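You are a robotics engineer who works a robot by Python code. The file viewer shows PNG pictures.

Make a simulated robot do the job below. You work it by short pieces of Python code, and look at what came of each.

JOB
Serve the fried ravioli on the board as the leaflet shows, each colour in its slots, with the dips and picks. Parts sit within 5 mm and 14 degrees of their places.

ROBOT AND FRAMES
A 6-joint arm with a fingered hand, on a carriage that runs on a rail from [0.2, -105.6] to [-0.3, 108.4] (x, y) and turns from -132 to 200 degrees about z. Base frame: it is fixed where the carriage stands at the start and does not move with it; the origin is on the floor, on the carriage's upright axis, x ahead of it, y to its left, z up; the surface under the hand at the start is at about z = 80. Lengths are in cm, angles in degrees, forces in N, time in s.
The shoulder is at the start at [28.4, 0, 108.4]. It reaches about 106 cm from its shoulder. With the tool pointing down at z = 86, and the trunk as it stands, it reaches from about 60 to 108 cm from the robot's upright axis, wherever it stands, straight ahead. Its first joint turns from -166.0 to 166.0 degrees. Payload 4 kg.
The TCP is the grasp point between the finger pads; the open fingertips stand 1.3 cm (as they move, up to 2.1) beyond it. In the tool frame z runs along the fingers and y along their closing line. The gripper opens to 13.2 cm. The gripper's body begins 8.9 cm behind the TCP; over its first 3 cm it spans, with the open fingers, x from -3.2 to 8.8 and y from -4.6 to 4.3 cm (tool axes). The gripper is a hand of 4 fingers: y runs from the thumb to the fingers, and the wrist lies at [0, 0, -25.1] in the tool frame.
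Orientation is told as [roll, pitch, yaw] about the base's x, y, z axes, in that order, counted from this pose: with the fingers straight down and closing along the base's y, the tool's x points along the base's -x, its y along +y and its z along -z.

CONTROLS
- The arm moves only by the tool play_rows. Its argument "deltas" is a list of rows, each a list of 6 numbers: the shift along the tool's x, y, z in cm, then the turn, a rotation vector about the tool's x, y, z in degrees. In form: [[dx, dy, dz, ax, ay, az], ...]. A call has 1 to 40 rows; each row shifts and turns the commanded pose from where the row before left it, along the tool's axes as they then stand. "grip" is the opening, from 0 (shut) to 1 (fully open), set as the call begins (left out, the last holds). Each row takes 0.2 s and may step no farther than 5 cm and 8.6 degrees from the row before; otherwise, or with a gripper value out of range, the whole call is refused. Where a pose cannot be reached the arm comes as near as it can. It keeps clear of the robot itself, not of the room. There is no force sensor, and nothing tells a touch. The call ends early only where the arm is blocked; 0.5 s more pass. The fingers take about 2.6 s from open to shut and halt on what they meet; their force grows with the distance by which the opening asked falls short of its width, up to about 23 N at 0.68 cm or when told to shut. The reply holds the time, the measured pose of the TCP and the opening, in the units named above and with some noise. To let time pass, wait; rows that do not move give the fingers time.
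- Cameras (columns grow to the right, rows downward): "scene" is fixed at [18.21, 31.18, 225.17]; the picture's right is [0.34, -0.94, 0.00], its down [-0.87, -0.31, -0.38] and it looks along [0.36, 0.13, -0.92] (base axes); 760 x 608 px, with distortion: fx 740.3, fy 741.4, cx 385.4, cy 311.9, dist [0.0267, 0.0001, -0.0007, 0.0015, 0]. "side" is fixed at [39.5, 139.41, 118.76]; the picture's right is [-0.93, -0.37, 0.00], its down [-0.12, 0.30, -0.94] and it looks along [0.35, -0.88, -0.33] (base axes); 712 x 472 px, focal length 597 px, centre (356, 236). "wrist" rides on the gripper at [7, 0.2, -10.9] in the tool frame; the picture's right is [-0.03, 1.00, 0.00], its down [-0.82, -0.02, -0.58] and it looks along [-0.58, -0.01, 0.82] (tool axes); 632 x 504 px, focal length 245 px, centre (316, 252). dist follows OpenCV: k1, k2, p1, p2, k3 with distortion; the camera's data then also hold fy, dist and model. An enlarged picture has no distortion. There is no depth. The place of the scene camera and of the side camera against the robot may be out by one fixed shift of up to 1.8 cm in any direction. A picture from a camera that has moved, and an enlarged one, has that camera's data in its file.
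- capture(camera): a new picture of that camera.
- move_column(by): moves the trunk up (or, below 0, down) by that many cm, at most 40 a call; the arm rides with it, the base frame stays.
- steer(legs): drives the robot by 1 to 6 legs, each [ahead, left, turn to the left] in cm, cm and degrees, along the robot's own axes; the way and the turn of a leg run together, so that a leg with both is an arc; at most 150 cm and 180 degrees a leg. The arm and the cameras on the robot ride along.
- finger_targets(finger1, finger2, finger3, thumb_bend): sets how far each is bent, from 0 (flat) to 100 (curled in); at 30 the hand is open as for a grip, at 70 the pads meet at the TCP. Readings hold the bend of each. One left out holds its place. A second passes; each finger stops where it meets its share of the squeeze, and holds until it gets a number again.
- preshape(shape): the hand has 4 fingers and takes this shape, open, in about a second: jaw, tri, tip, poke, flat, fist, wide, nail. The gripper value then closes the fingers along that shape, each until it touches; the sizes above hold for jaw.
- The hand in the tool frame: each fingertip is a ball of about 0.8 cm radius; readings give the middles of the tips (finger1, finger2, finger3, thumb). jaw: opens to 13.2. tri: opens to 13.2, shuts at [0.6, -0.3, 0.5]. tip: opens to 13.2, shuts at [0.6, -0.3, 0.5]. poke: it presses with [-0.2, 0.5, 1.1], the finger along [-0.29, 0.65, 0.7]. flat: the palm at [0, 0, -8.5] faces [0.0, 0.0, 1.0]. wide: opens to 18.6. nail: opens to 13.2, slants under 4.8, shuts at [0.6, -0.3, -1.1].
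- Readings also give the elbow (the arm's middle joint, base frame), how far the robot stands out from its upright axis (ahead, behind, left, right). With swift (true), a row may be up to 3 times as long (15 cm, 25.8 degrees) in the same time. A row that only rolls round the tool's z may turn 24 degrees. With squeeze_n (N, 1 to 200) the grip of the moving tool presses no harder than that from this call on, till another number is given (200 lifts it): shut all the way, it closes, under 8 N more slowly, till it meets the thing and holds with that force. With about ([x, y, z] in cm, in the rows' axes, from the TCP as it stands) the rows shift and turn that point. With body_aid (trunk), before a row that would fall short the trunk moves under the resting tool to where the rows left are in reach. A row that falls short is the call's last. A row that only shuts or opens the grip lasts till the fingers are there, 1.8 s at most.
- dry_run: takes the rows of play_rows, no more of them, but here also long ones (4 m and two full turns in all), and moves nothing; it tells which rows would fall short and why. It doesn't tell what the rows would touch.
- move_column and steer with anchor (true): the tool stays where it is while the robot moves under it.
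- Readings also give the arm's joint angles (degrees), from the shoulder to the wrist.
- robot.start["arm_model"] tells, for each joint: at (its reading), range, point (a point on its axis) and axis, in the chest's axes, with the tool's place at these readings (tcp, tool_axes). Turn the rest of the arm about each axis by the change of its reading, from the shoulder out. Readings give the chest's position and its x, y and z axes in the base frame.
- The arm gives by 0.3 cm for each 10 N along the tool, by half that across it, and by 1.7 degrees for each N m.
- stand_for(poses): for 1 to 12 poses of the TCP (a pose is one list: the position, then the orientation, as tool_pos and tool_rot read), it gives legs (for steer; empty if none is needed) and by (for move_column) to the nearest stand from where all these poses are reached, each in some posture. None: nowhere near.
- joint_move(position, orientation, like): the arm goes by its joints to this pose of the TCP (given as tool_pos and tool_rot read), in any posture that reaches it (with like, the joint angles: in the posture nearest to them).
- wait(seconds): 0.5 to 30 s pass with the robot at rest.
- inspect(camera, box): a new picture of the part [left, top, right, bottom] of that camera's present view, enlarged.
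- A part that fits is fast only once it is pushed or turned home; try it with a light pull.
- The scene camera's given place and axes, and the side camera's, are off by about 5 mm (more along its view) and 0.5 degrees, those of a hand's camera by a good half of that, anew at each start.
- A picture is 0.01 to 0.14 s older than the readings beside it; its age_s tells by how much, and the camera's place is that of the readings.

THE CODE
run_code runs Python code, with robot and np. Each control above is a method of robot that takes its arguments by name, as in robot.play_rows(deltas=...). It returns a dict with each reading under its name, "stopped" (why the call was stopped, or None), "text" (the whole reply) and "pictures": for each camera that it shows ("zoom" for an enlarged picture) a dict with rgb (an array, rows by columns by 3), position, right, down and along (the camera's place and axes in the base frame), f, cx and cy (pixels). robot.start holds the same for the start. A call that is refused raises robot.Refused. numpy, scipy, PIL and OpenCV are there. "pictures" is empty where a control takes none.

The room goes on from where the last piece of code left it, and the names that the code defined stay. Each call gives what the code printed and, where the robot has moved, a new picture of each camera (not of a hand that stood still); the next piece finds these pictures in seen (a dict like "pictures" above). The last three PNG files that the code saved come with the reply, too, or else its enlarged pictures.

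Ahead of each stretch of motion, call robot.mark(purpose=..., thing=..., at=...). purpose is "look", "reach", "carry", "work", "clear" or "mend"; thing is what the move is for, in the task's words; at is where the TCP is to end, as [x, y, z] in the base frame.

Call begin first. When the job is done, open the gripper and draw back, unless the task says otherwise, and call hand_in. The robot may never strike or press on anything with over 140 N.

Request:
begin()

```text
The code runs in /workdir/runs/start0.
time: 0.0
tool_pos: [62.3, 41.58, 111.08]
tool_rot: [0.0, 0.0, 0.0]
opening: 13.17
shape: jaw
bend: [30.0, 30.0, 30.0, 30.0]
fingertips: [[1.79, 7.51, 0.56], [-1.82, 7.36, 0.53], [-1.83, -7.44, 0.54], [1.77, -7.4, 0.48]]
joint angles: [-50.9, 18.8, 0.0, 94.3, 0.0, 66.9, -39.1]
elbow: [39.38, 13.44, 147.41]
trunk travel left (down, up): [-40.0, 22.8]
robot x, y, heading: [-0.04, 0.22, 0.1]
stands out: [68.1, 30.0, 131.4, 128.6]
chest position: [28.31, 0.1, 108.43]
chest axes: [[1.0, 0.0, 0.0], [0.0, 1.0, 0.0], [0.0, 0.0, 1.0]]
at 0 s; pictures: scene, wrist, side
```

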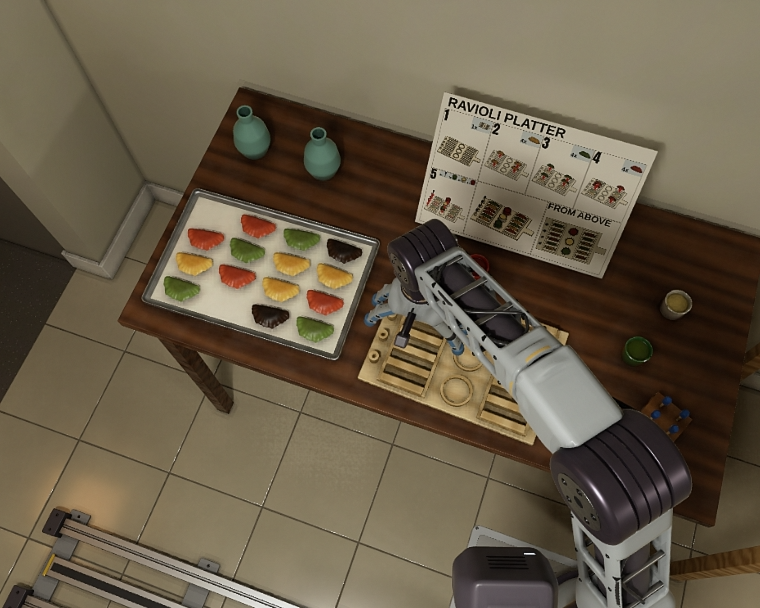

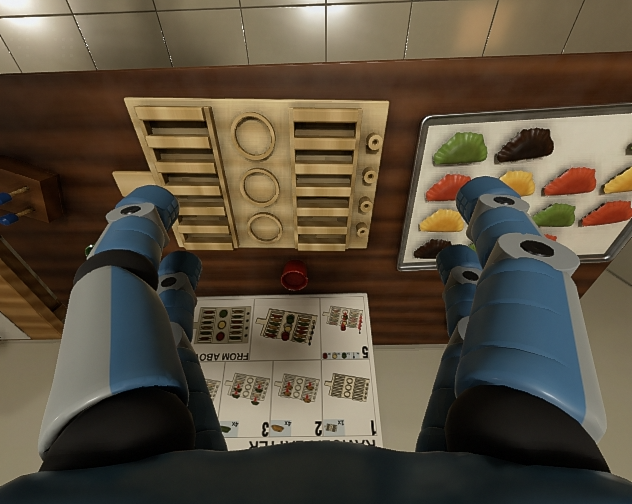

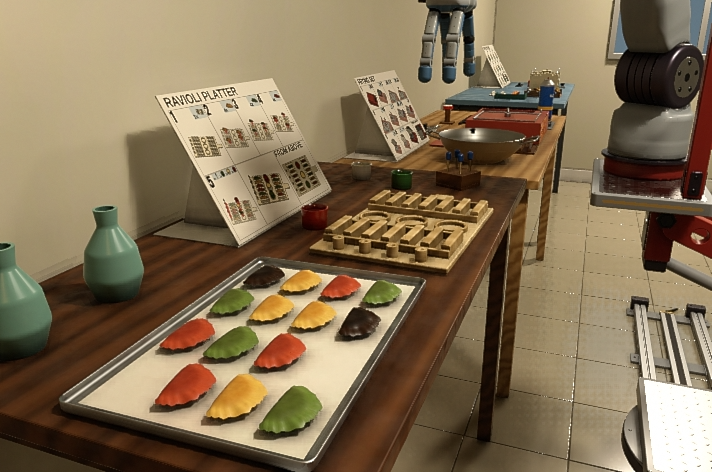

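```python
from PIL import Image
import json
print(robot.start.keys())
print(robot.start['arm_model'])
r=robot.inspect(camera="scene", box=[410,85,670,285])
z=r['pictures']['zoom']
print({k:v for k,v in z.items() if k!='rgb'}, z['rgb'].shape)
Image.fromarray(z['rgb']).save('leaf.png')
for c,p in robot.start['pictures'].items(): print(c,{k:v for k,v in p.items() if k!='rgb'})
```

```text
dict_keys(['stopped', 'text', 'time', 'tool_pos', 'tool_rot', 'opening', 'shape', 'bend', 'fingertips', 'joint angles', 'elbow', 'trunk travel left (down, up)', 'robot x, y, heading', 'stands out', 'chest position', 'chest axes', 'pictures', 'arm_model'])
{'at': [-50.86, 18.81, 0.0, 94.29, -0.01, 66.9, -39.14], 'range': [[-164.0, 164.0], [-84.0, 118.0], [0.0, 0.0], [2.0, 147.0], [-164.0, 164.0], [-115.0, 115.0], [-172.0, 172.0]], 'point': [[0.0, 0.0, -16.25], [0.0, 0.0, 0.0], [2.59, 3.18, 12.04], [11.02, 13.54, 38.84], [19.0, 23.35, 37.81], [33.85, 41.59, 27.78], [33.85, 41.58, 20.78]], 'axis': [[0.0, 0.0, -1.0], [-0.7756, 0.6313, 0.0], [0.0, 0.0, 0.0], [-0.7756, 0.6313, 0.0], [0.5807, 0.7134, -0.3923], [-0.7756, 0.6312, -0.0001], [0.0001, 0.0, -1.0]], 'slides': [False, False, False, False, False, False, False], 'tcp': [33.85, 41.58, 2.64], 'tool_axes': [[-1.0, 0.0, -0.0001], [0.0, 1.0, 0.0], [0.0001, 0.0, -1.0]]}
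{'position': array([ 18.21,  31.18, 225.17]), 'right': array([ 0.3354, -0.9421,  0.    ]), 'down': array([-0.8708, -0.3101, -0.3814]), 'along': array([ 0.3593,  0.1279, -0.9244]), 'f': 2175.5, 'cx': -71.8, 'cy': 674.2, 'age_s': 0.03} (607, 760, 3)
scene {'position': array([ 18.21,  31.18, 225.17]), 'right': array([ 0.3354, -0.9421,  0.    ]), 'down': array([-0.8708, -0.3101, -0.3814]), 'along': array([ 0.3593,  0.1279, -0.9244]), 'f': 740.3, 'cx': 385.4, 'cy': 311.9, 'fy': 741.4, 'dist': array([ 0.0267,  0.0001, -0.0007,  0.0015,  0.    ]), 'model': 'radial', 'age_s': 0.03}
wrist {'position': array([ 55.22,  41.7 , 121.89]), 'right': array([2.550e-02, 9.997e-01, 3.000e-04]), 'down': array([ 0.8172, -0.021 ,  0.576 ]), 'along': array([ 0.5758, -0.0145, -0.8175]), 'f': 245.2, 'cx': 316.0, 'cy': 252.0, 'age_s': 0.028}
side {'position': array([ 39.5 , 139.41, 118.76]), 'right': array([-0.9308, -0.3655,  0.    ]), 'down': array([-0.1196,  0.3046, -0.9449]), 'along': array([ 0.3454, -0.8795, -0.3273]), 'f': 597.2, 'cx': 356.0, 'cy': 236.0, 'age_s': 0.025}
at 0 s; pictures: leaf.png
```

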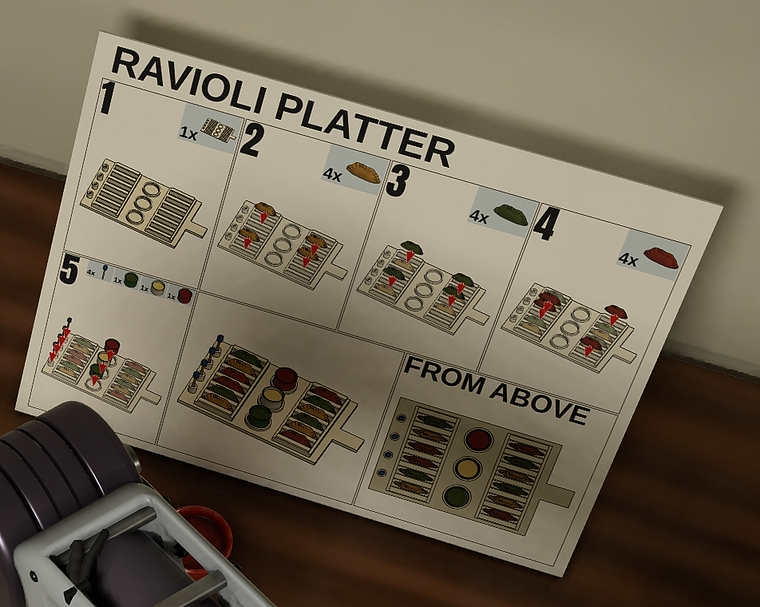

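```python
def zoom(cam, box, name):
    r=robot.inspect(camera=cam, box=box)
    z=r['pictures']['zoom']
    Image.fromarray(z['rgb']).save(name)
    return z
zoom('scene',[528,205,618,277],'a.png')
zoom('scene',[462,185,552,257],'b.png')
zoom('scene',[412,160,492,224],'c.png')
```

```text
at 0 s; pictures: a.png, b.png, c.png
```

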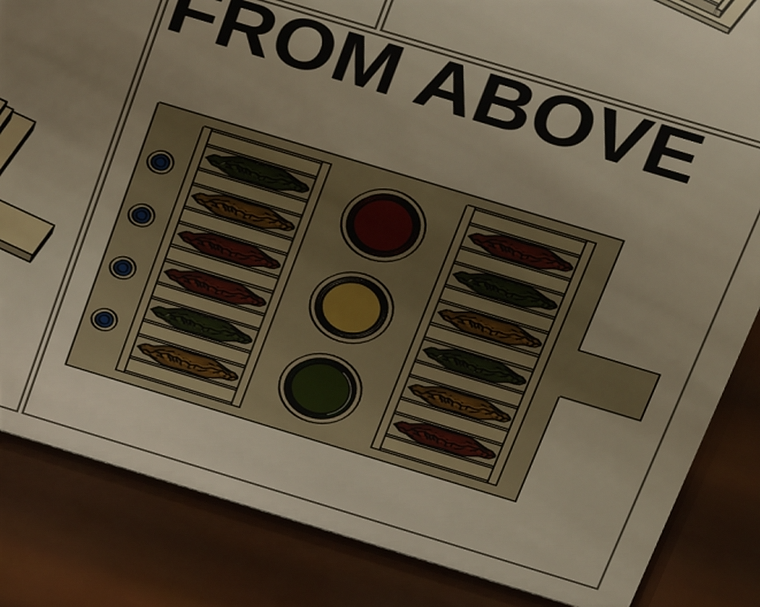

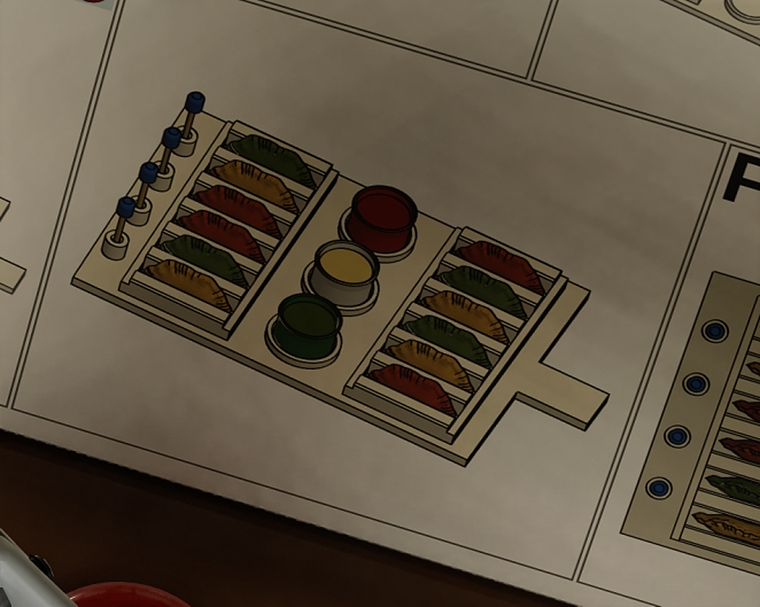

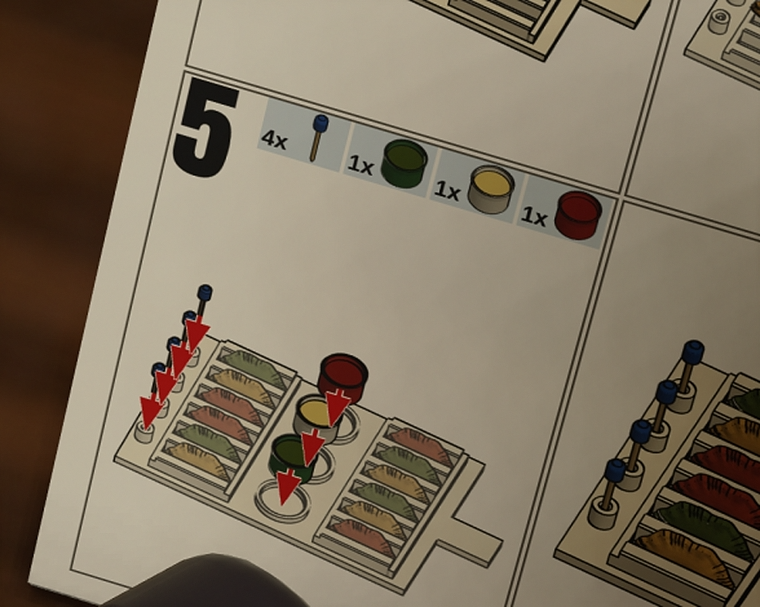

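```python
zoom('scene',[478,120,558,184],'a.png')
zoom('scene',[525,135,605,199],'b.png')
zoom('scene',[575,150,655,214],'c.png')
```

```text
at 0 s; pictures: a.png, b.png, c.png
```

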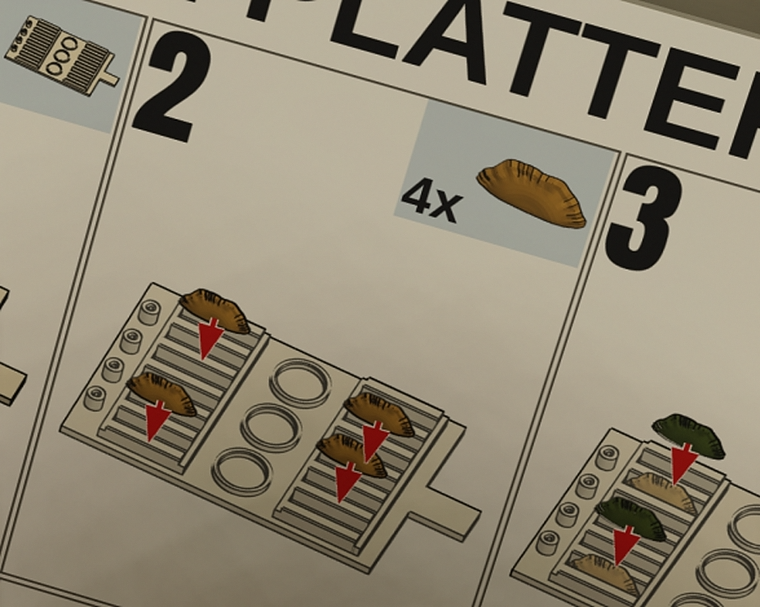

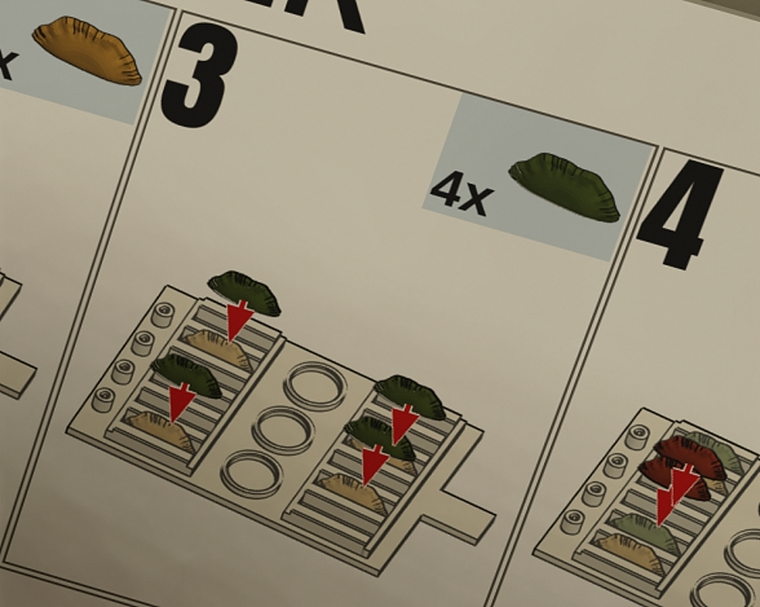

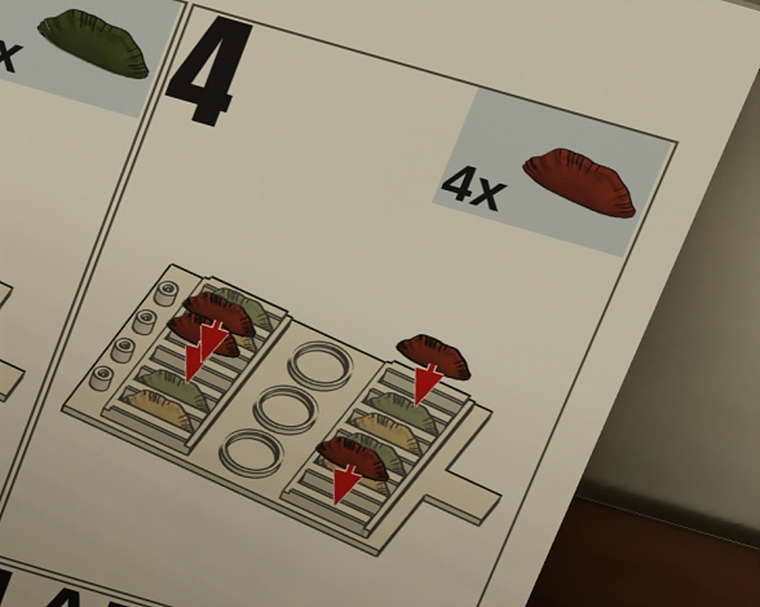

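```python
zoom('scene',[140,180,390,380],'a.png')
zoom('side',[130,250,430,450],'b.png')
zoom('side',[295,160,505,300],'c.png')
```

```text
at 0 s; pictures: a.png, b.png, c.png
```

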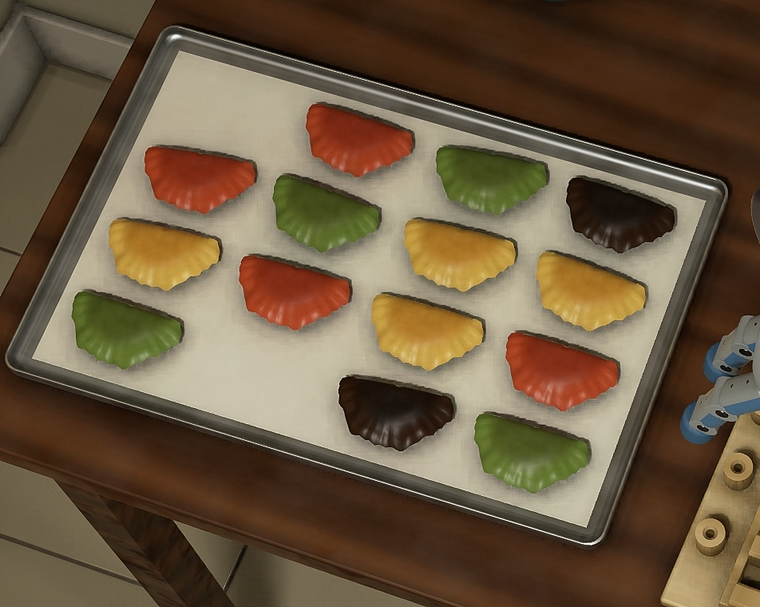

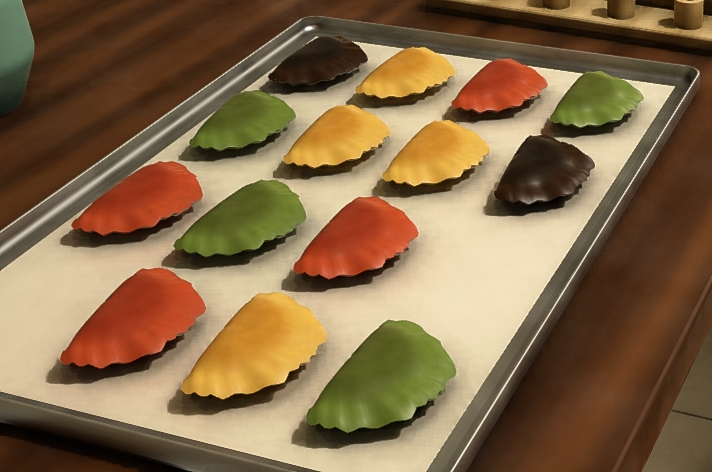

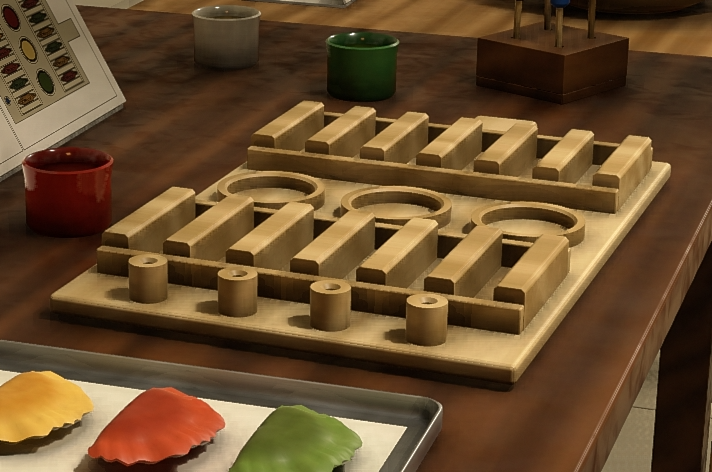

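```python
zA=zoom('wrist',[100,80,400,320],'a.png')
zB=zoom('scene',[600,270,740,450],'b.png')
zC=zoom('side',[410,130,510,200],'c.png')
```

```text
at 0 s; pictures: a.png, b.png, c.png
```

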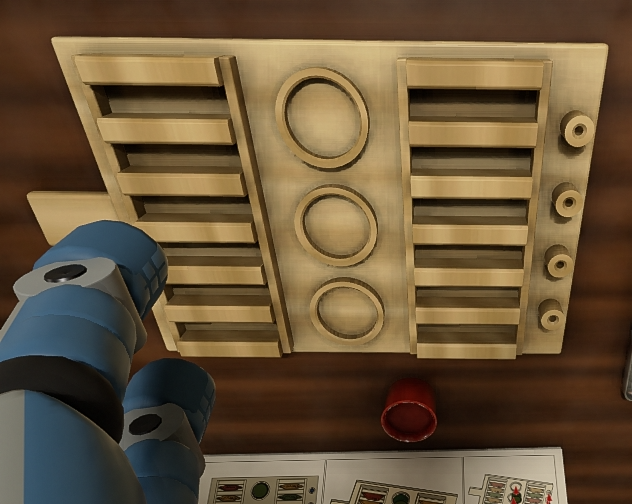

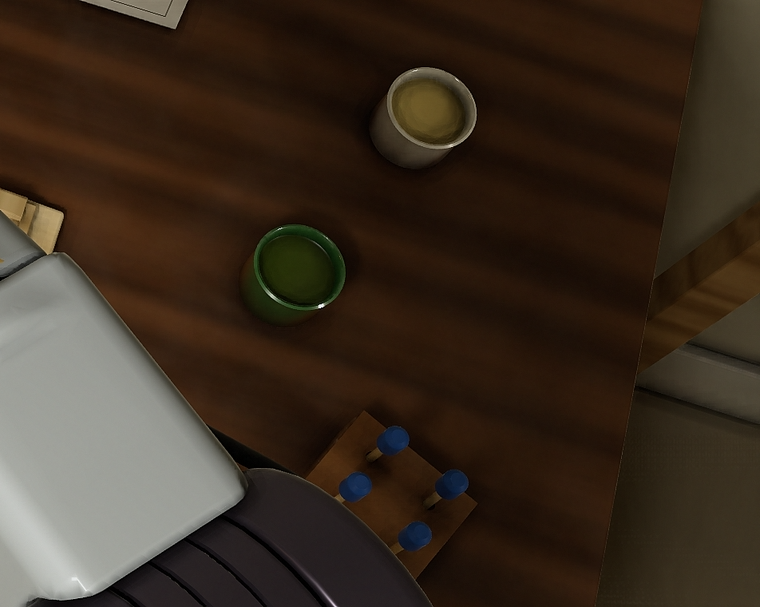

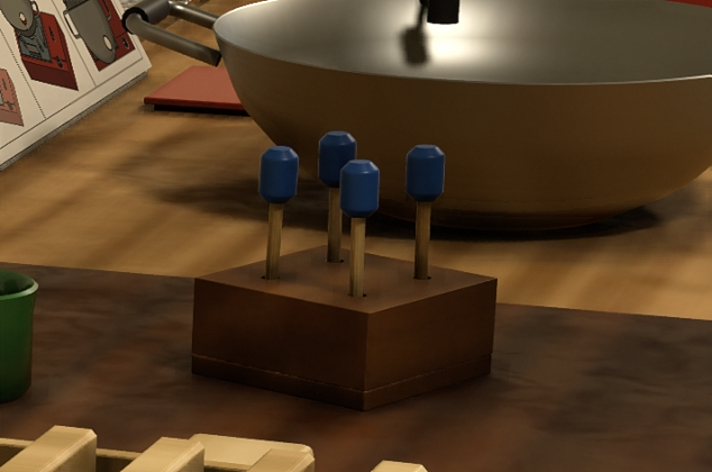

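```python
zD=zoom('side',[200,365,330,450],'a.png')
zE=zoom('wrist',[420,110,570,230],'b.png')
zF=zoom('scene',[235,270,345,358],'c.png')
```

```text
at 0 s; pictures: a.png, b.png, c.png
```

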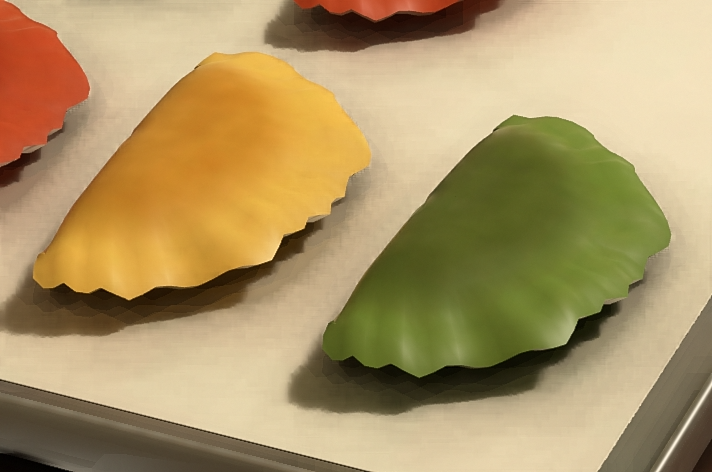

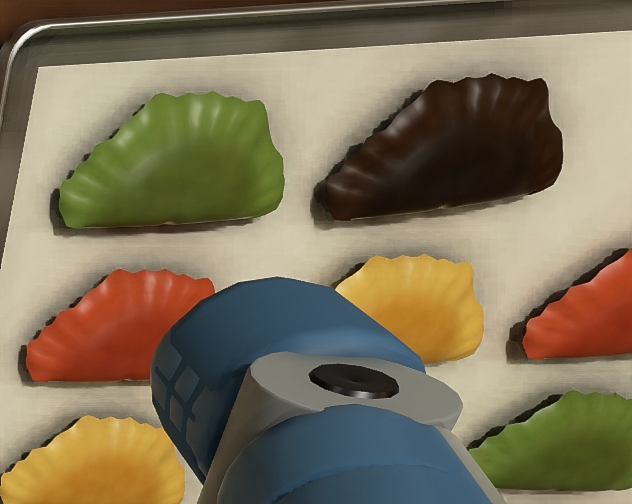

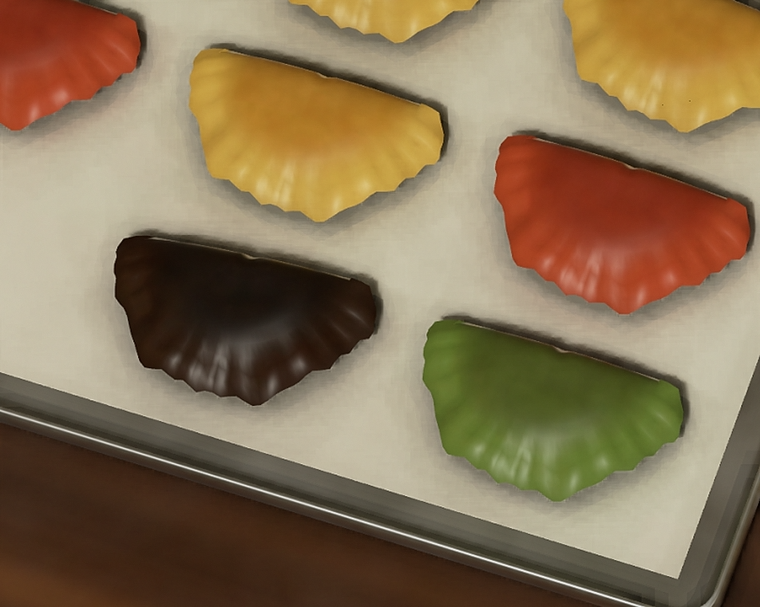

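```python
import cv2, pickle
from scipy.spatial.transform import Rotation as Rot
from scipy.optimize import least_squares
np.set_printoptions(precision=2, suppress=True, linewidth=160)
def ray(p,u,v):
    if 'dist' in p and p.get('dist') is not None:
        K=np.array([[p['f'],0,p['cx']],[0,p.get('fy',p['f']),p['cy']],[0,0,1]])
        x,y=cv2.undistortPoints(np.array([[[u,v]]],float),K,np.array(p['dist']))[0,0]
    else:
        x=(u-p['cx'])/p['f']; y=(v-p['cy'])/p.get('fy',p['f'])
    d=np.array(p['along'])+x*np.array(p['right'])+y*np.array(p['down'])
    return np.array(p['position'],float), d/np.linalg.norm(d)
def onz(p,u,v,z):
    o,d=ray(p,u,v); return o+d*(z-o[2])/d[2]
def proj(p,X):
    X=np.atleast_2d(np.array(X,float))-np.array(p['position'])
    c=np.stack([X@np.array(p['right']),X@np.array(p['down']),X@np.array(p['along'])],1)
    x=c[:,0]/c[:,2]; y=c[:,1]/c[:,2]
    if 'dist' in p and p.get('dist') is not None:
        k1,k2,p1,p2,k3=p['dist']; r2=x*x+y*y; g=1+k1*r2+k2*r2**2+k3*r2**3
        x,y=x*g+2*p1*x*y+p2*(r2+2*x*x), y*g+p1*(r2+2*y*y)+2*p2*x*y
    return np.stack([p['f']*x+p['cx'],p.get('fy',p['f'])*y+p['cy']],1)
def tri(obs):
    A=np.zeros((3,3));b=np.zeros(3);R=[]
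    for p,u,v in obs:
        o,d=ray(p,u,v);M=np.eye(3)-np.outer(d,d);A+=M;b+=M@o;R.append((o,M))
    X=np.linalg.solve(A,b)
    return X,[round(float(np.linalg.norm(M@(X-o))),2) for o,M in R]
S0=robot.start['pictures']
zW1=zoom('wrist',[280,85,405,185],'a.png')
zS1=zoom('side',[300,205,470,285],'b.png')
zT1=zoom('scene',[350,305,480,409],'c.png')
```

```text
at 0 s; pictures: a.png, b.png, c.png
```

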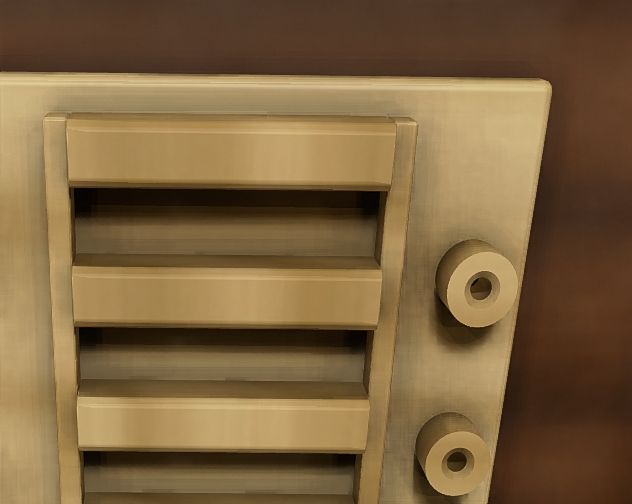

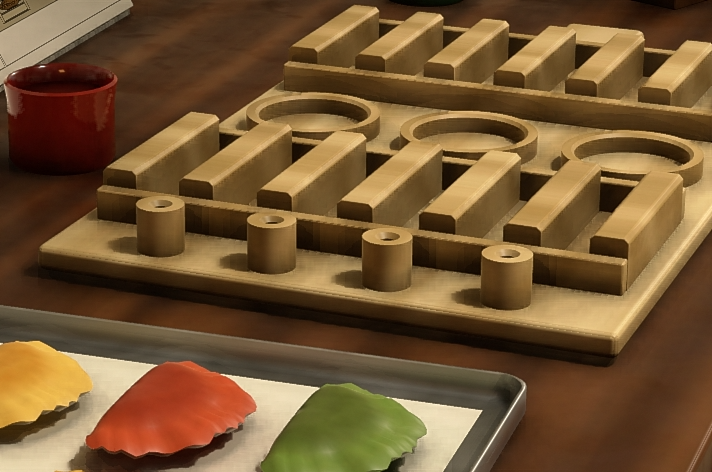

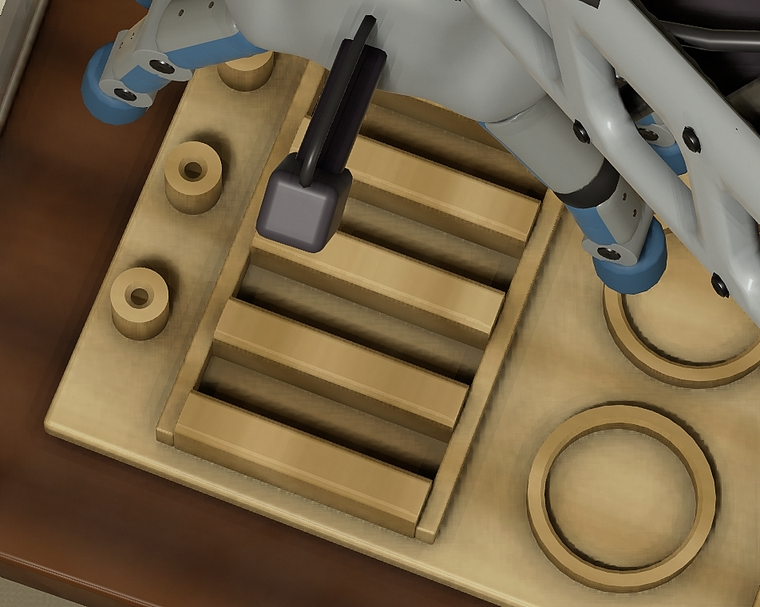

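```python
pts={'h1':[(zW1,481.5,288.5),(zS1,507.5,253),(zT1,139,296)],
'h2':[(zW1,457,460),(zS1,387,236),(zT1,193,169)],
'corner':[(zW1,549,83),(zS1,614,340),(zT1,48,424)],
'railL':[(zW1,417,123),(zS1,624,262),(zT1,157,429)],
}
for k,o in pts.items():
    print(k,tri(o),'ws',tri(o[:2]),'st',tri(o[1:]))
for k,(u,v) in {'nl':(608,44),'nr':(52,38),'fl':(562,352)}.items(): print(k,onz(zA,u,v,81.2))
zG=zoom('wrist',[200,170,400,330],'a.png')
zH=zoom('wrist',[105,85,295,236],'b.png')
zI=zoom('side',[365,180,500,270],'c.png')
```

```text
h1 (array([63. , 49.8, 84.6]), [0.3, 0.17, 0.19]) ws (array([62.93, 49.95, 84.62]), [0.21, 0.21]) st (array([63.18, 49.66, 84.53]), [0.04, 0.04])
h2 (array([67.97, 49.63, 84.54]), [0.4, 0.23, 0.23]) ws (array([67.86, 49.8 , 84.57]), [0.29, 0.29]) st (array([68.2 , 49.49, 84.51]), [0.05, 0.05])
corner (array([58.26, 51.5 , 82.33]), [0.32, 0.15, 0.24]) ws (array([58.17, 51.7 , 82.35]), [0.19, 0.19]) st (array([58.44, 51.32, 82.2 ]), [0.0, 0.0])
railL (array([58.89, 47.69, 84.08]), [0.26, 0.11, 0.21]) ws (array([58.82, 47.87, 84.12]), [0.14, 0.14]) st (array([59.03, 47.52, 83.99]), [0.01, 0.01])
nl [58.   51.98 81.2 ]
nr [56.7  14.68 81.2 ]
fl [83.07 51.26 81.2 ]
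at 0 s; pictures: a.png, b.png, c.png
```

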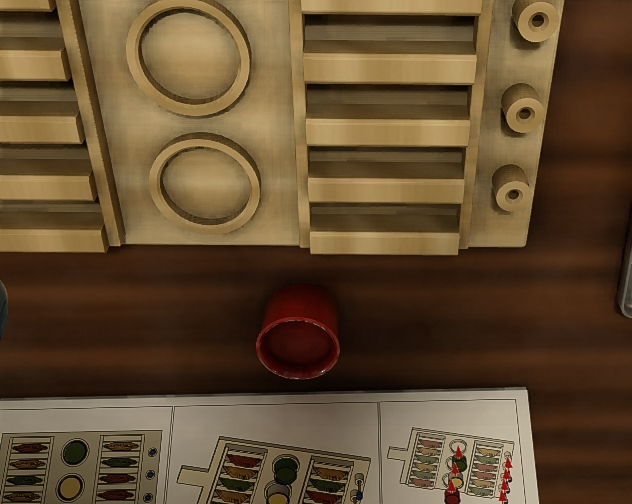

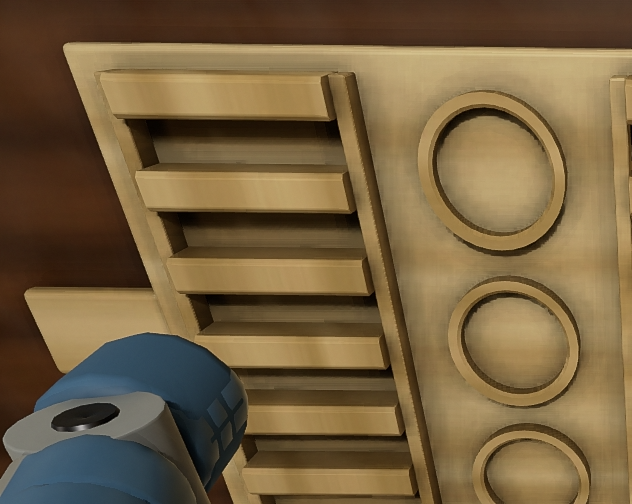

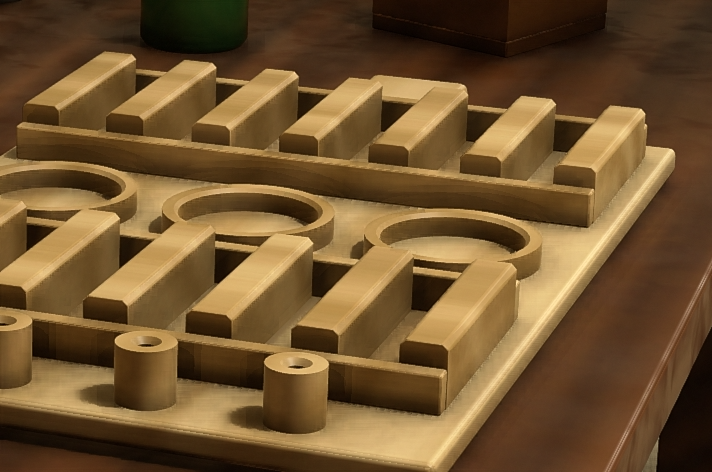

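```python
print('ravioli')
for uv in [(190,70),(200,48),(323,73),(436,102),(445,125),(440,158),(380,192),(320,221),(210,175)]:
    print(uv,onz(zF,*uv,82.2))
print('bars top z 85')
for uv in [(69,122),(394,127),(69,182),(390,184),(74,269),(380,272),(75,322),(377,325),(79,400),(368,403),(79,447),(366,449)]:
    print(uv,onz(zW1,*uv,84.8))
print('bar tri', tri([(zW1,394,127),(zS1,623,240),(zT1,179,425)]), tri([(zW1,69,122),(zS1,678,175),(zT1,418,516)]))
print('side corner bottom', [onz(zS1,613,365,z) for z in (80,80.5,81)])
print('table edge')
for uv in [(120,322),(240,87),(712,524)]:
    print(onz(S0['scene'],*uv,81))
zJ=zoom('side',[150,345,250,412],'a.png')
zK=zoom('side',[235,258,335,324],'b.png')
zL=zoom('side',[340,150,430,210],'c.png')
```

```text
ravioli
(190, 70) [71.88 78.03 82.2 ]
(200, 48) [72.67 78.03 82.2 ]
(323, 73) [73.16 74.13 82.2 ]
(436, 102) [73.42 70.48 82.2 ]
(445, 125) [72.8  69.93 82.2 ]
(440, 158) [71.72 69.66 82.2 ]
(380, 192) [70.05 70.95 82.2 ]
(320, 221) [68.55 72.31 82.2 ]
(210, 175) [68.84 76.06 82.2 ]
bars top z 85
(69, 122) [58.36 38.68 84.8 ]
(394, 127) [58.69 47.14 84.8 ]
(69, 182) [59.75 38.57 84.8 ]
(390, 184) [60.01 47.13 84.8 ]
(74, 269) [61.89 38.54 84.8 ]
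(380, 272) [62.18 47.01 84.8 ]
(75, 322) [63.27 38.46 84.8 ]
(377, 325) [63.57 47.02 84.8 ]
(79, 400) [65.43 38.42 84.8 ]
(368, 403) [65.73 46.89 84.8 ]
(79, 447) [66.8  38.31 84.8 ]
(366, 449) [67.08 46.92 84.8 ]
bar tri (array([59.03, 46.98, 84.74]), [0.38, 0.2, 0.26]) (array([58.69, 38.41, 84.79]), [0.42, 0.16, 0.33])
side corner bottom [array([59.02, 48.59, 80.  ]), array([58.77, 49.76, 80.5 ]), array([58.52, 50.93, 81.  ])]
table edge
[ 53.47 102.64  81.  ]
[117.42 103.56  81.  ]
[ 54.32 -20.76  81.  ]
at 0 s; pictures: a.png, b.png, c.png
```

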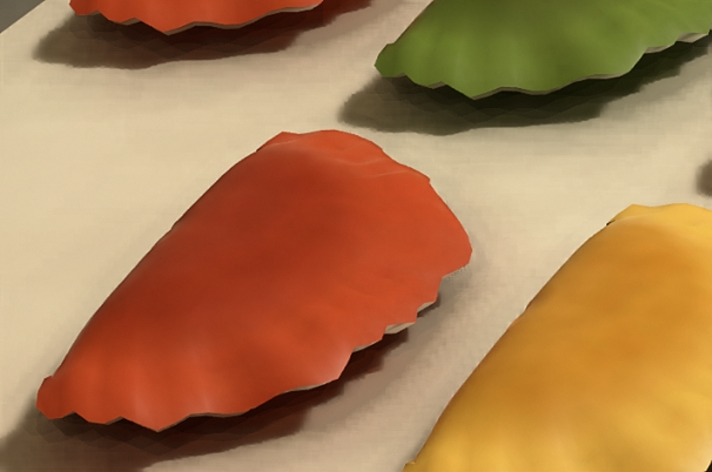

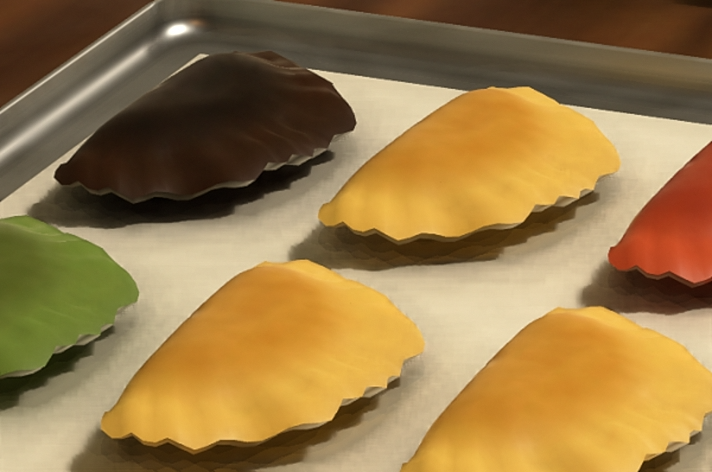

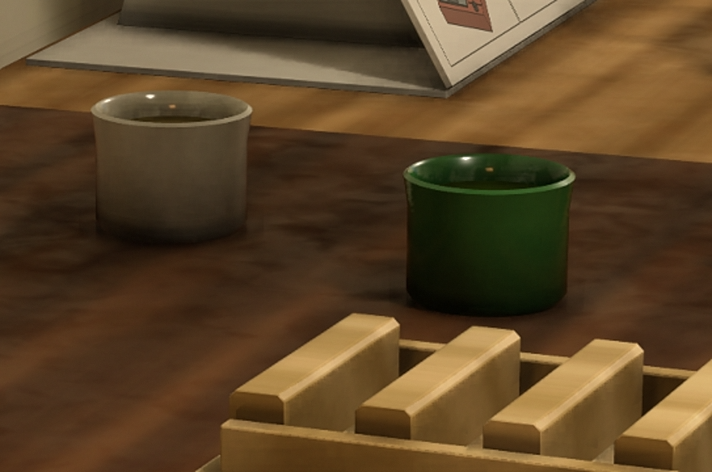

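```python
zTray=zoom('scene',[150,195,375,375],'a.png')
def segs(p,z=82.0,minarea=800):
    rgb=p['rgb']; hsv=cv2.cvtColor(rgb,cv2.COLOR_RGB2HSV).astype(int)
    H,S,V=hsv[...,0],hsv[...,1],hsv[...,2]
    masks={'red':((H<10)|(H>172))&(S>140)&(V>110),'yellow':(H>=14)&(H<=26)&(S>120)&(V>150),'green':(H>=32)&(H<=55)&(S>90)&(V>60)}
    out=[]
    for c,m in masks.items():
        m=cv2.morphologyEx(m.astype(np.uint8),cv2.MORPH_CLOSE,np.ones((3,3),np.uint8))
        cs,_=cv2.findContours(m,cv2.RETR_EXTERNAL,cv2.CHAIN_APPROX_NONE)
        for k in cs:
            if cv2.contourArea(k)>minarea: out.append((c,k[:,0,:].astype(float)))
    return out
def onzs(p,uv,z):
    uv=np.array(uv,float)
    x=(uv[:,0]-p['cx'])/p['f']; y=(uv[:,1]-p['cy'])/p.get('fy',p['f'])
    d=np.array(p['along'])[None]+x[:,None]*np.array(p['right'])[None]+y[:,None]*np.array(p['down'])[None]
    o=np.array(p['position']); return o+d*((z-o[2])/d[:,2])[:,None]
def ravpose(P):
    # P: Nx2 outline; find fold = longest hull edge, refine by line fit
    h=cv2.convexHull(P.astype(np.float32))[:,0,:]
    ap=cv2.approxPolyDP(h[:,None,:],0.12,True)[:,0,:]
    e=np.roll(ap,-1,0)-ap; i=np.argmax(np.linalg.norm(e,axis=1)); a=ap[i]; t=e[i]/np.linalg.norm(e[i])
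    if t[1]<0: a=a+e[i]; t=-t
    for _ in range(3):
        n=np.array([-t[1],t[0]]); 
        u=(P-a)@t; w=(P-a)@n; uc=(u.max()+u.min())/2
        m=(abs(w)<0.25)&(abs(u-uc)<3.0)
        k,b=np.polyfit(u[m]-uc,w[m],1)
        a=a+uc*t+b*n; t=t+k*n; t/=np.linalg.norm(t)
    n=np.array([-t[1],t[0]]); u=(P-a)@t; w=(P-a)@n
    return a, np.degrees(np.arctan2(-t[0],t[1])), u, w
RAV=[]
import matplotlib; matplotlib.use('Agg'); import matplotlib.pyplot as plt
fig,ax=plt.subplots(1,2,figsize=(14,7))
for c,k in segs(zTray):
    P=onzs(zTray,k,82.0)[:,:2]
    a,yaw,u,w=ravpose(P)
    RAV.append((c,a,yaw)); print(c,a,round(yaw,1),'len',round(np.ptp(u),2),'wid',round(w.max(),2))
    ax[0].plot(-P[:,1],P[:,0],color={'yellow':'orange'}.get(c,c)); ax[1].plot(u,w,lw=.5)
for a_ in ax: a_.set_aspect('equal'); a_.grid()
plt.tight_layout(); plt.savefig('b.png',dpi=80); plt.close()
zHand=zoom('side',[380,0,520,93],'c.png')
```

```text
Traceback (most recent call last):
  File "code10", line 34, in <module>
    import matplotlib; matplotlib.use('Agg'); import matplotlib.pyplot as plt
    ^^^^^^^^^^^^^^^^^
ModuleNotFoundError: No module named 'matplotlib'
at 0 s; pictures: a.png
```

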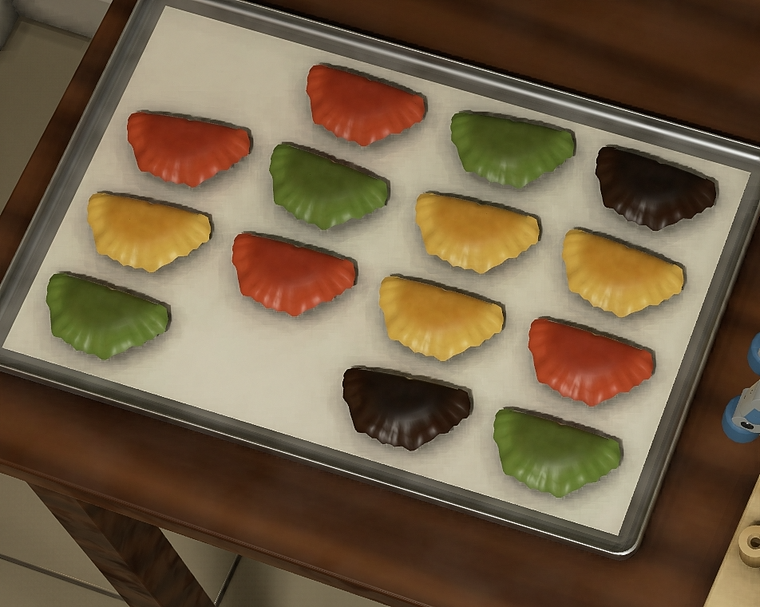

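```python
RAV=[]; OUT=[]
im=np.full((600,900,3),255,np.uint8)
for i in range(-5,6): cv2.line(im,(450+i*90,0),(450+i*90,600),(200,200,200),1)
for i in range(0,6): cv2.line(im,(0,550-i*90),(900,550-i*90),(200,200,200),1)
for c,k in segs(zTray):
    P=onzs(zTray,k,82.0)[:,:2]
    a,yaw,u,w=ravpose(P)
    RAV.append((c,a,yaw)); OUT.append((u,w)); print(c,a,round(yaw,1),'len',round(np.ptp(u),2),'wid',round(w.max(),2))
    cv2.polylines(im,[np.stack([450+u*90,550-w*90],1).astype(np.int32)],True,{'red':(200,0,0),'green':(0,150,0),'yellow':(220,170,0)}[c],1)
Image.fromarray(im).save('b.png')
zHand=zoom('side',[380,0,520,93],'c.png')
zHand2=zoom('scene',[355,215,505,360],'a.png')
```

```text
red [73.25 64.  ] 1.1 len 8.26 wid 4.39
red [72.54 83.99] 4.5 len 8.26 wid 4.35
red [78.51 94.16] 10.2 len 8.24 wid 4.33
red [85.06 84.44] 1.7 len 8.24 wid 4.26
yellow [72.84 74.  ] 4.0 len 8.24 wid 4.31
yellow [79.39 64.29] -0.6 len 8.22 wid 4.24
yellow [79.08 74.18] 6.2 len 8.2 wid 4.23
yellow [72.12 93.97] 8.2 len 8.2 wid 4.26
green [66.97 63.79] 2.1 len 8.32 wid 4.43
green [66.   93.77] 1.1 len 8.3 wid 4.43
green [78.91 84.22] -2.3 len 8.3 wid 4.41
green [85.57 74.41] 8.2 len 8.31 wid 4.4
at 0 s; pictures: b.png, c.png, a.png
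```

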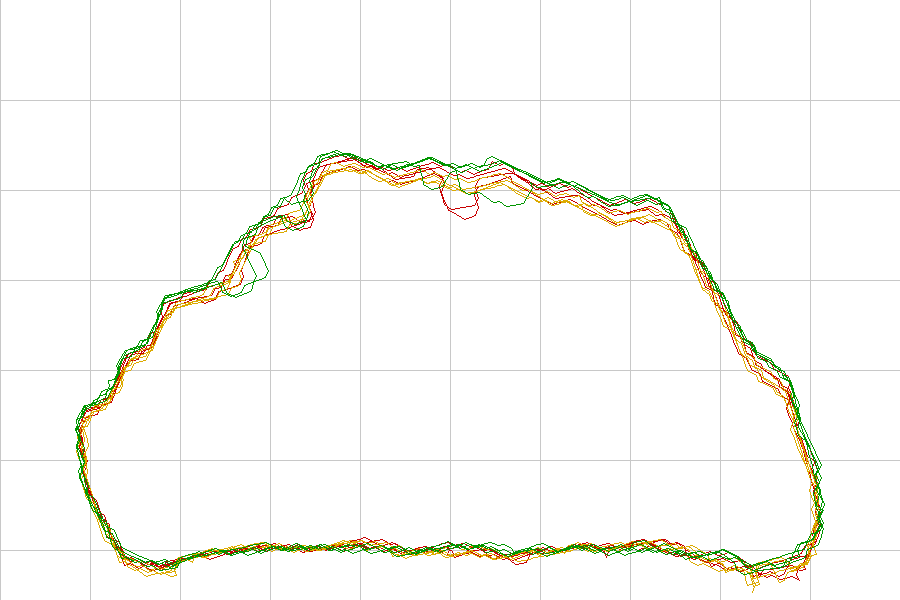

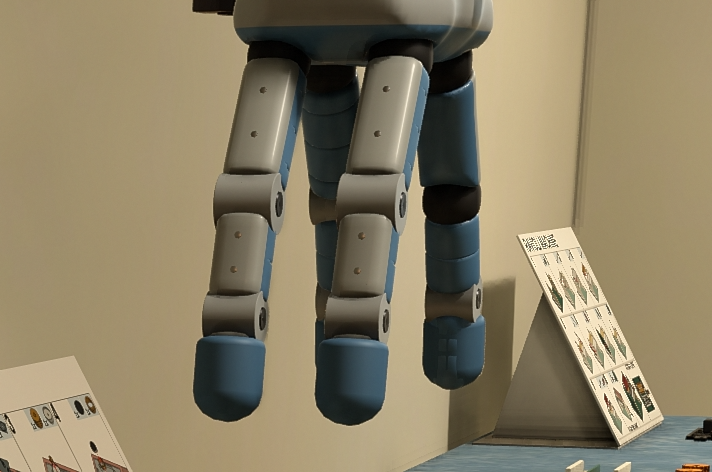

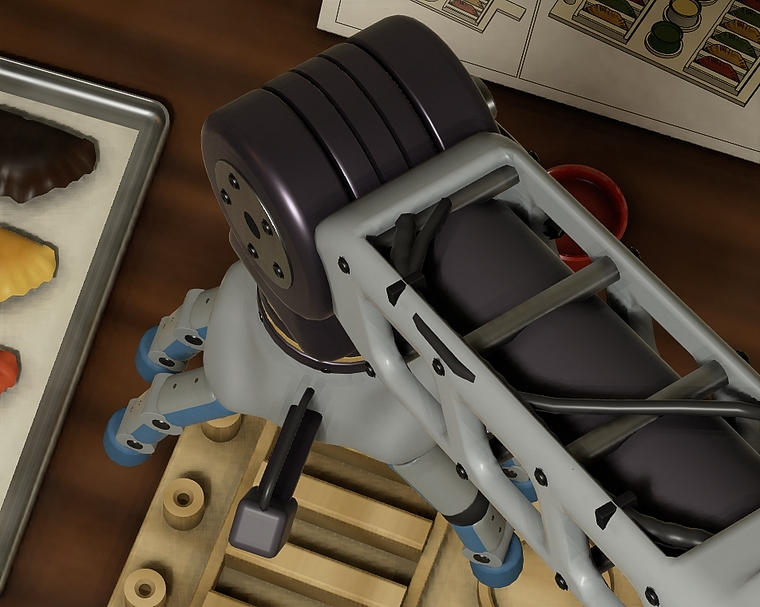

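```python
AM=robot.start['arm_model']
Q0=np.array(AM['at']); AX=[np.array(a,float) for a in AM['axis']]; PT=[np.array(a,float) for a in AM['point']]
RNG=np.array(AM['range']); IDX=[0,1,3,4,5,6]
T0=np.array(AM['tcp']); A0=np.array(AM['tool_axes']).T
D0=np.diag([-1.,1,-1])
def rodr(a,t):
    a=a/np.linalg.norm(a); K=np.array([[0,-a[2],a[1]],[a[2],0,-a[0]],[-a[1],a[0],0]])
    return np.eye(3)+np.sin(t)*K+(1-np.cos(t))*K@K
def Rx(d): return rodr(np.array([1.,0,0]),np.radians(d))
def Ry(d): return rodr(np.array([0,1.,0]),np.radians(d))
def Rz(d): return rodr(np.array([0,0,1.]),np.radians(d))
def rpy2R(r): return Rz(r[2])@Ry(r[1])@Rx(r[0])@D0
def R2rpy(R): return Rot.from_matrix(R@D0.T).as_euler('xyz',degrees=True)
def fk(q,stand):
    by,h,dz=stand
    C=Rz(h); c=np.array([0,by,108.43+dz])+C@np.array([28.35,-0.15,0])
    R=C.copy(); t=c.copy(); axs=[];pts=[]
    for i in IDX:
        axs.append(R@AX[i]/np.linalg.norm(AX[i])); pts.append(R@PT[i]+t)
        Ri=rodr(AX[i],np.radians(q[i]-Q0[i])); t=t+R@(PT[i]-Ri@PT[i]); R=R@Ri
    return R@T0+t, R@A0, np.array(axs), np.array(pts)
def ik(p,R,q,stand,it=60):
    q=np.array(q,float).copy()
    for _ in range(it):
        pp,RR,ax,pt=fk(q,stand)
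        e=np.r_[p-pp,30*Rot.from_matrix(R@RR.T).as_rotvec()]
        if np.linalg.norm(e)<0.01: break
        J=np.vstack([np.cross(ax,pp-pt).T,30*ax.T])
        dq=np.linalg.solve(J.T@J+0.5*np.eye(6),J.T@e); m=np.abs(dq).max()
        if m>0.3: dq*=0.3/m
        q[IDX]+=np.degrees(dq)
    return q,np.linalg.norm(e)
print(fk(Q0,(0.22,0.1,0))[:2])
PP=np.array([-1.8,0,1.1])
TH1,TH2=62,28
def Rpick(yaw,th=None): return Rz(yaw)@Ry(-(TH1 if th is None else th))@Rz(180)@D0
def Rplace(yaw,th=None): return Rz(yaw)@Ry(-(TH2 if th is None else th))@D0
print(Rpick(0),Rplace(0))
def margin(q): return min(min(q[i]-RNG[i,0],RNG[i,1]-q[i]) for i in IDX)
picks=[(np.r_[a+np.array([-1,0]),82],y) for c,a,y in RAV]
slots=[np.array([x,y,85.3]) for x in (61,70,79) for y in (42.7,21.5)]
res=[]
for by in range(-10,101,10):
  for h in (-60,-30,0,30,60,90):
    for dz in (0,20):
      st=(by,h,dz); ok=True; ms=[]; j6=[]; qs=[]
      for P,R in [(picks[i][0],Rpick(picks[i][1])) for i in (8,9,3,2,5,11)]+[(s,Rplace(0)) for s in slots]:
          p=P-R@PP; w=p-25.1*R[:,2]; c=np.array([0,by,0])+Rz(h)@np.array([28.35,0,0])
          az=np.degrees(np.arctan2(w[1]-c[1],w[0]-c[0]))
          q=Q0.copy(); q[0]=-(az-h); q[6]=az-90
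          q,e=ik(p,Rplace(0,0) ,q,st,15)
          for s in (0.33,0.66,1):
              if R[2,0]>0.5: Ri=Ry(-TH1*s)@Rz(-180*s)@D0 if s<1 else R
              else: Ri=Rplace(0,TH2*s)
              q,e=ik(p,Ri,q,st,25)
          if e>0.05: ok=False;break
          ms.append(margin(q)); j6.append(abs(q[5])); qs.append(q)
      if ok and min(ms)>0: res.append((min(ms),min(j6),st,np.array(qs)))
res.sort(key=lambda r:-r[0])
for r in res[:25]: print(round(r[0]),round(r[1]),r[2],r[3].min(0).round(),r[3].max(0).round())
```

```text
(array([ 62.13,  41.76, 111.07]), array([[-1., -0.,  0.],
       [-0.,  1.,  0.],
       [-0.,  0., -1.]]))
[[ 0.47 -0.    0.88]
 [-0.   -1.    0.  ]
 [ 0.88 -0.   -0.47]] [[-0.88  0.    0.47]
 [ 0.    1.    0.  ]
 [-0.47  0.   -0.88]]
at 0 s; pictures: none, as the robot has not moved
```

```python
qz=np.zeros(7)
p,R,ax,pt=fk(qz,(0,0,0)); print(p,R);print(ax);print(pt-np.array([28.35,-.15,108.43]))
```

```text
[ 28.34  -0.15 213.57] [[ 0. -1. -0.]
 [ 1.  0.  0.]
 [-0. -0.  1.]]
[[ 0.  0. -1.]
 [ 0.  1.  0.]
 [ 0.  1. -0.]
 [-0. -0.  1.]
 [ 0.  1. -0.]
 [-0.  0.  1.]]
[[  0.     0.   -16.25]
 [  0.     0.     0.  ]
 [  4.     0.    42.39]
 [ -0.01   0.    54.43]
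 [ -0.01   0.    80.  ]
 [ -0.01  -0.    87.  ]]
at 0 s; pictures: none, as the robot has not moved
```

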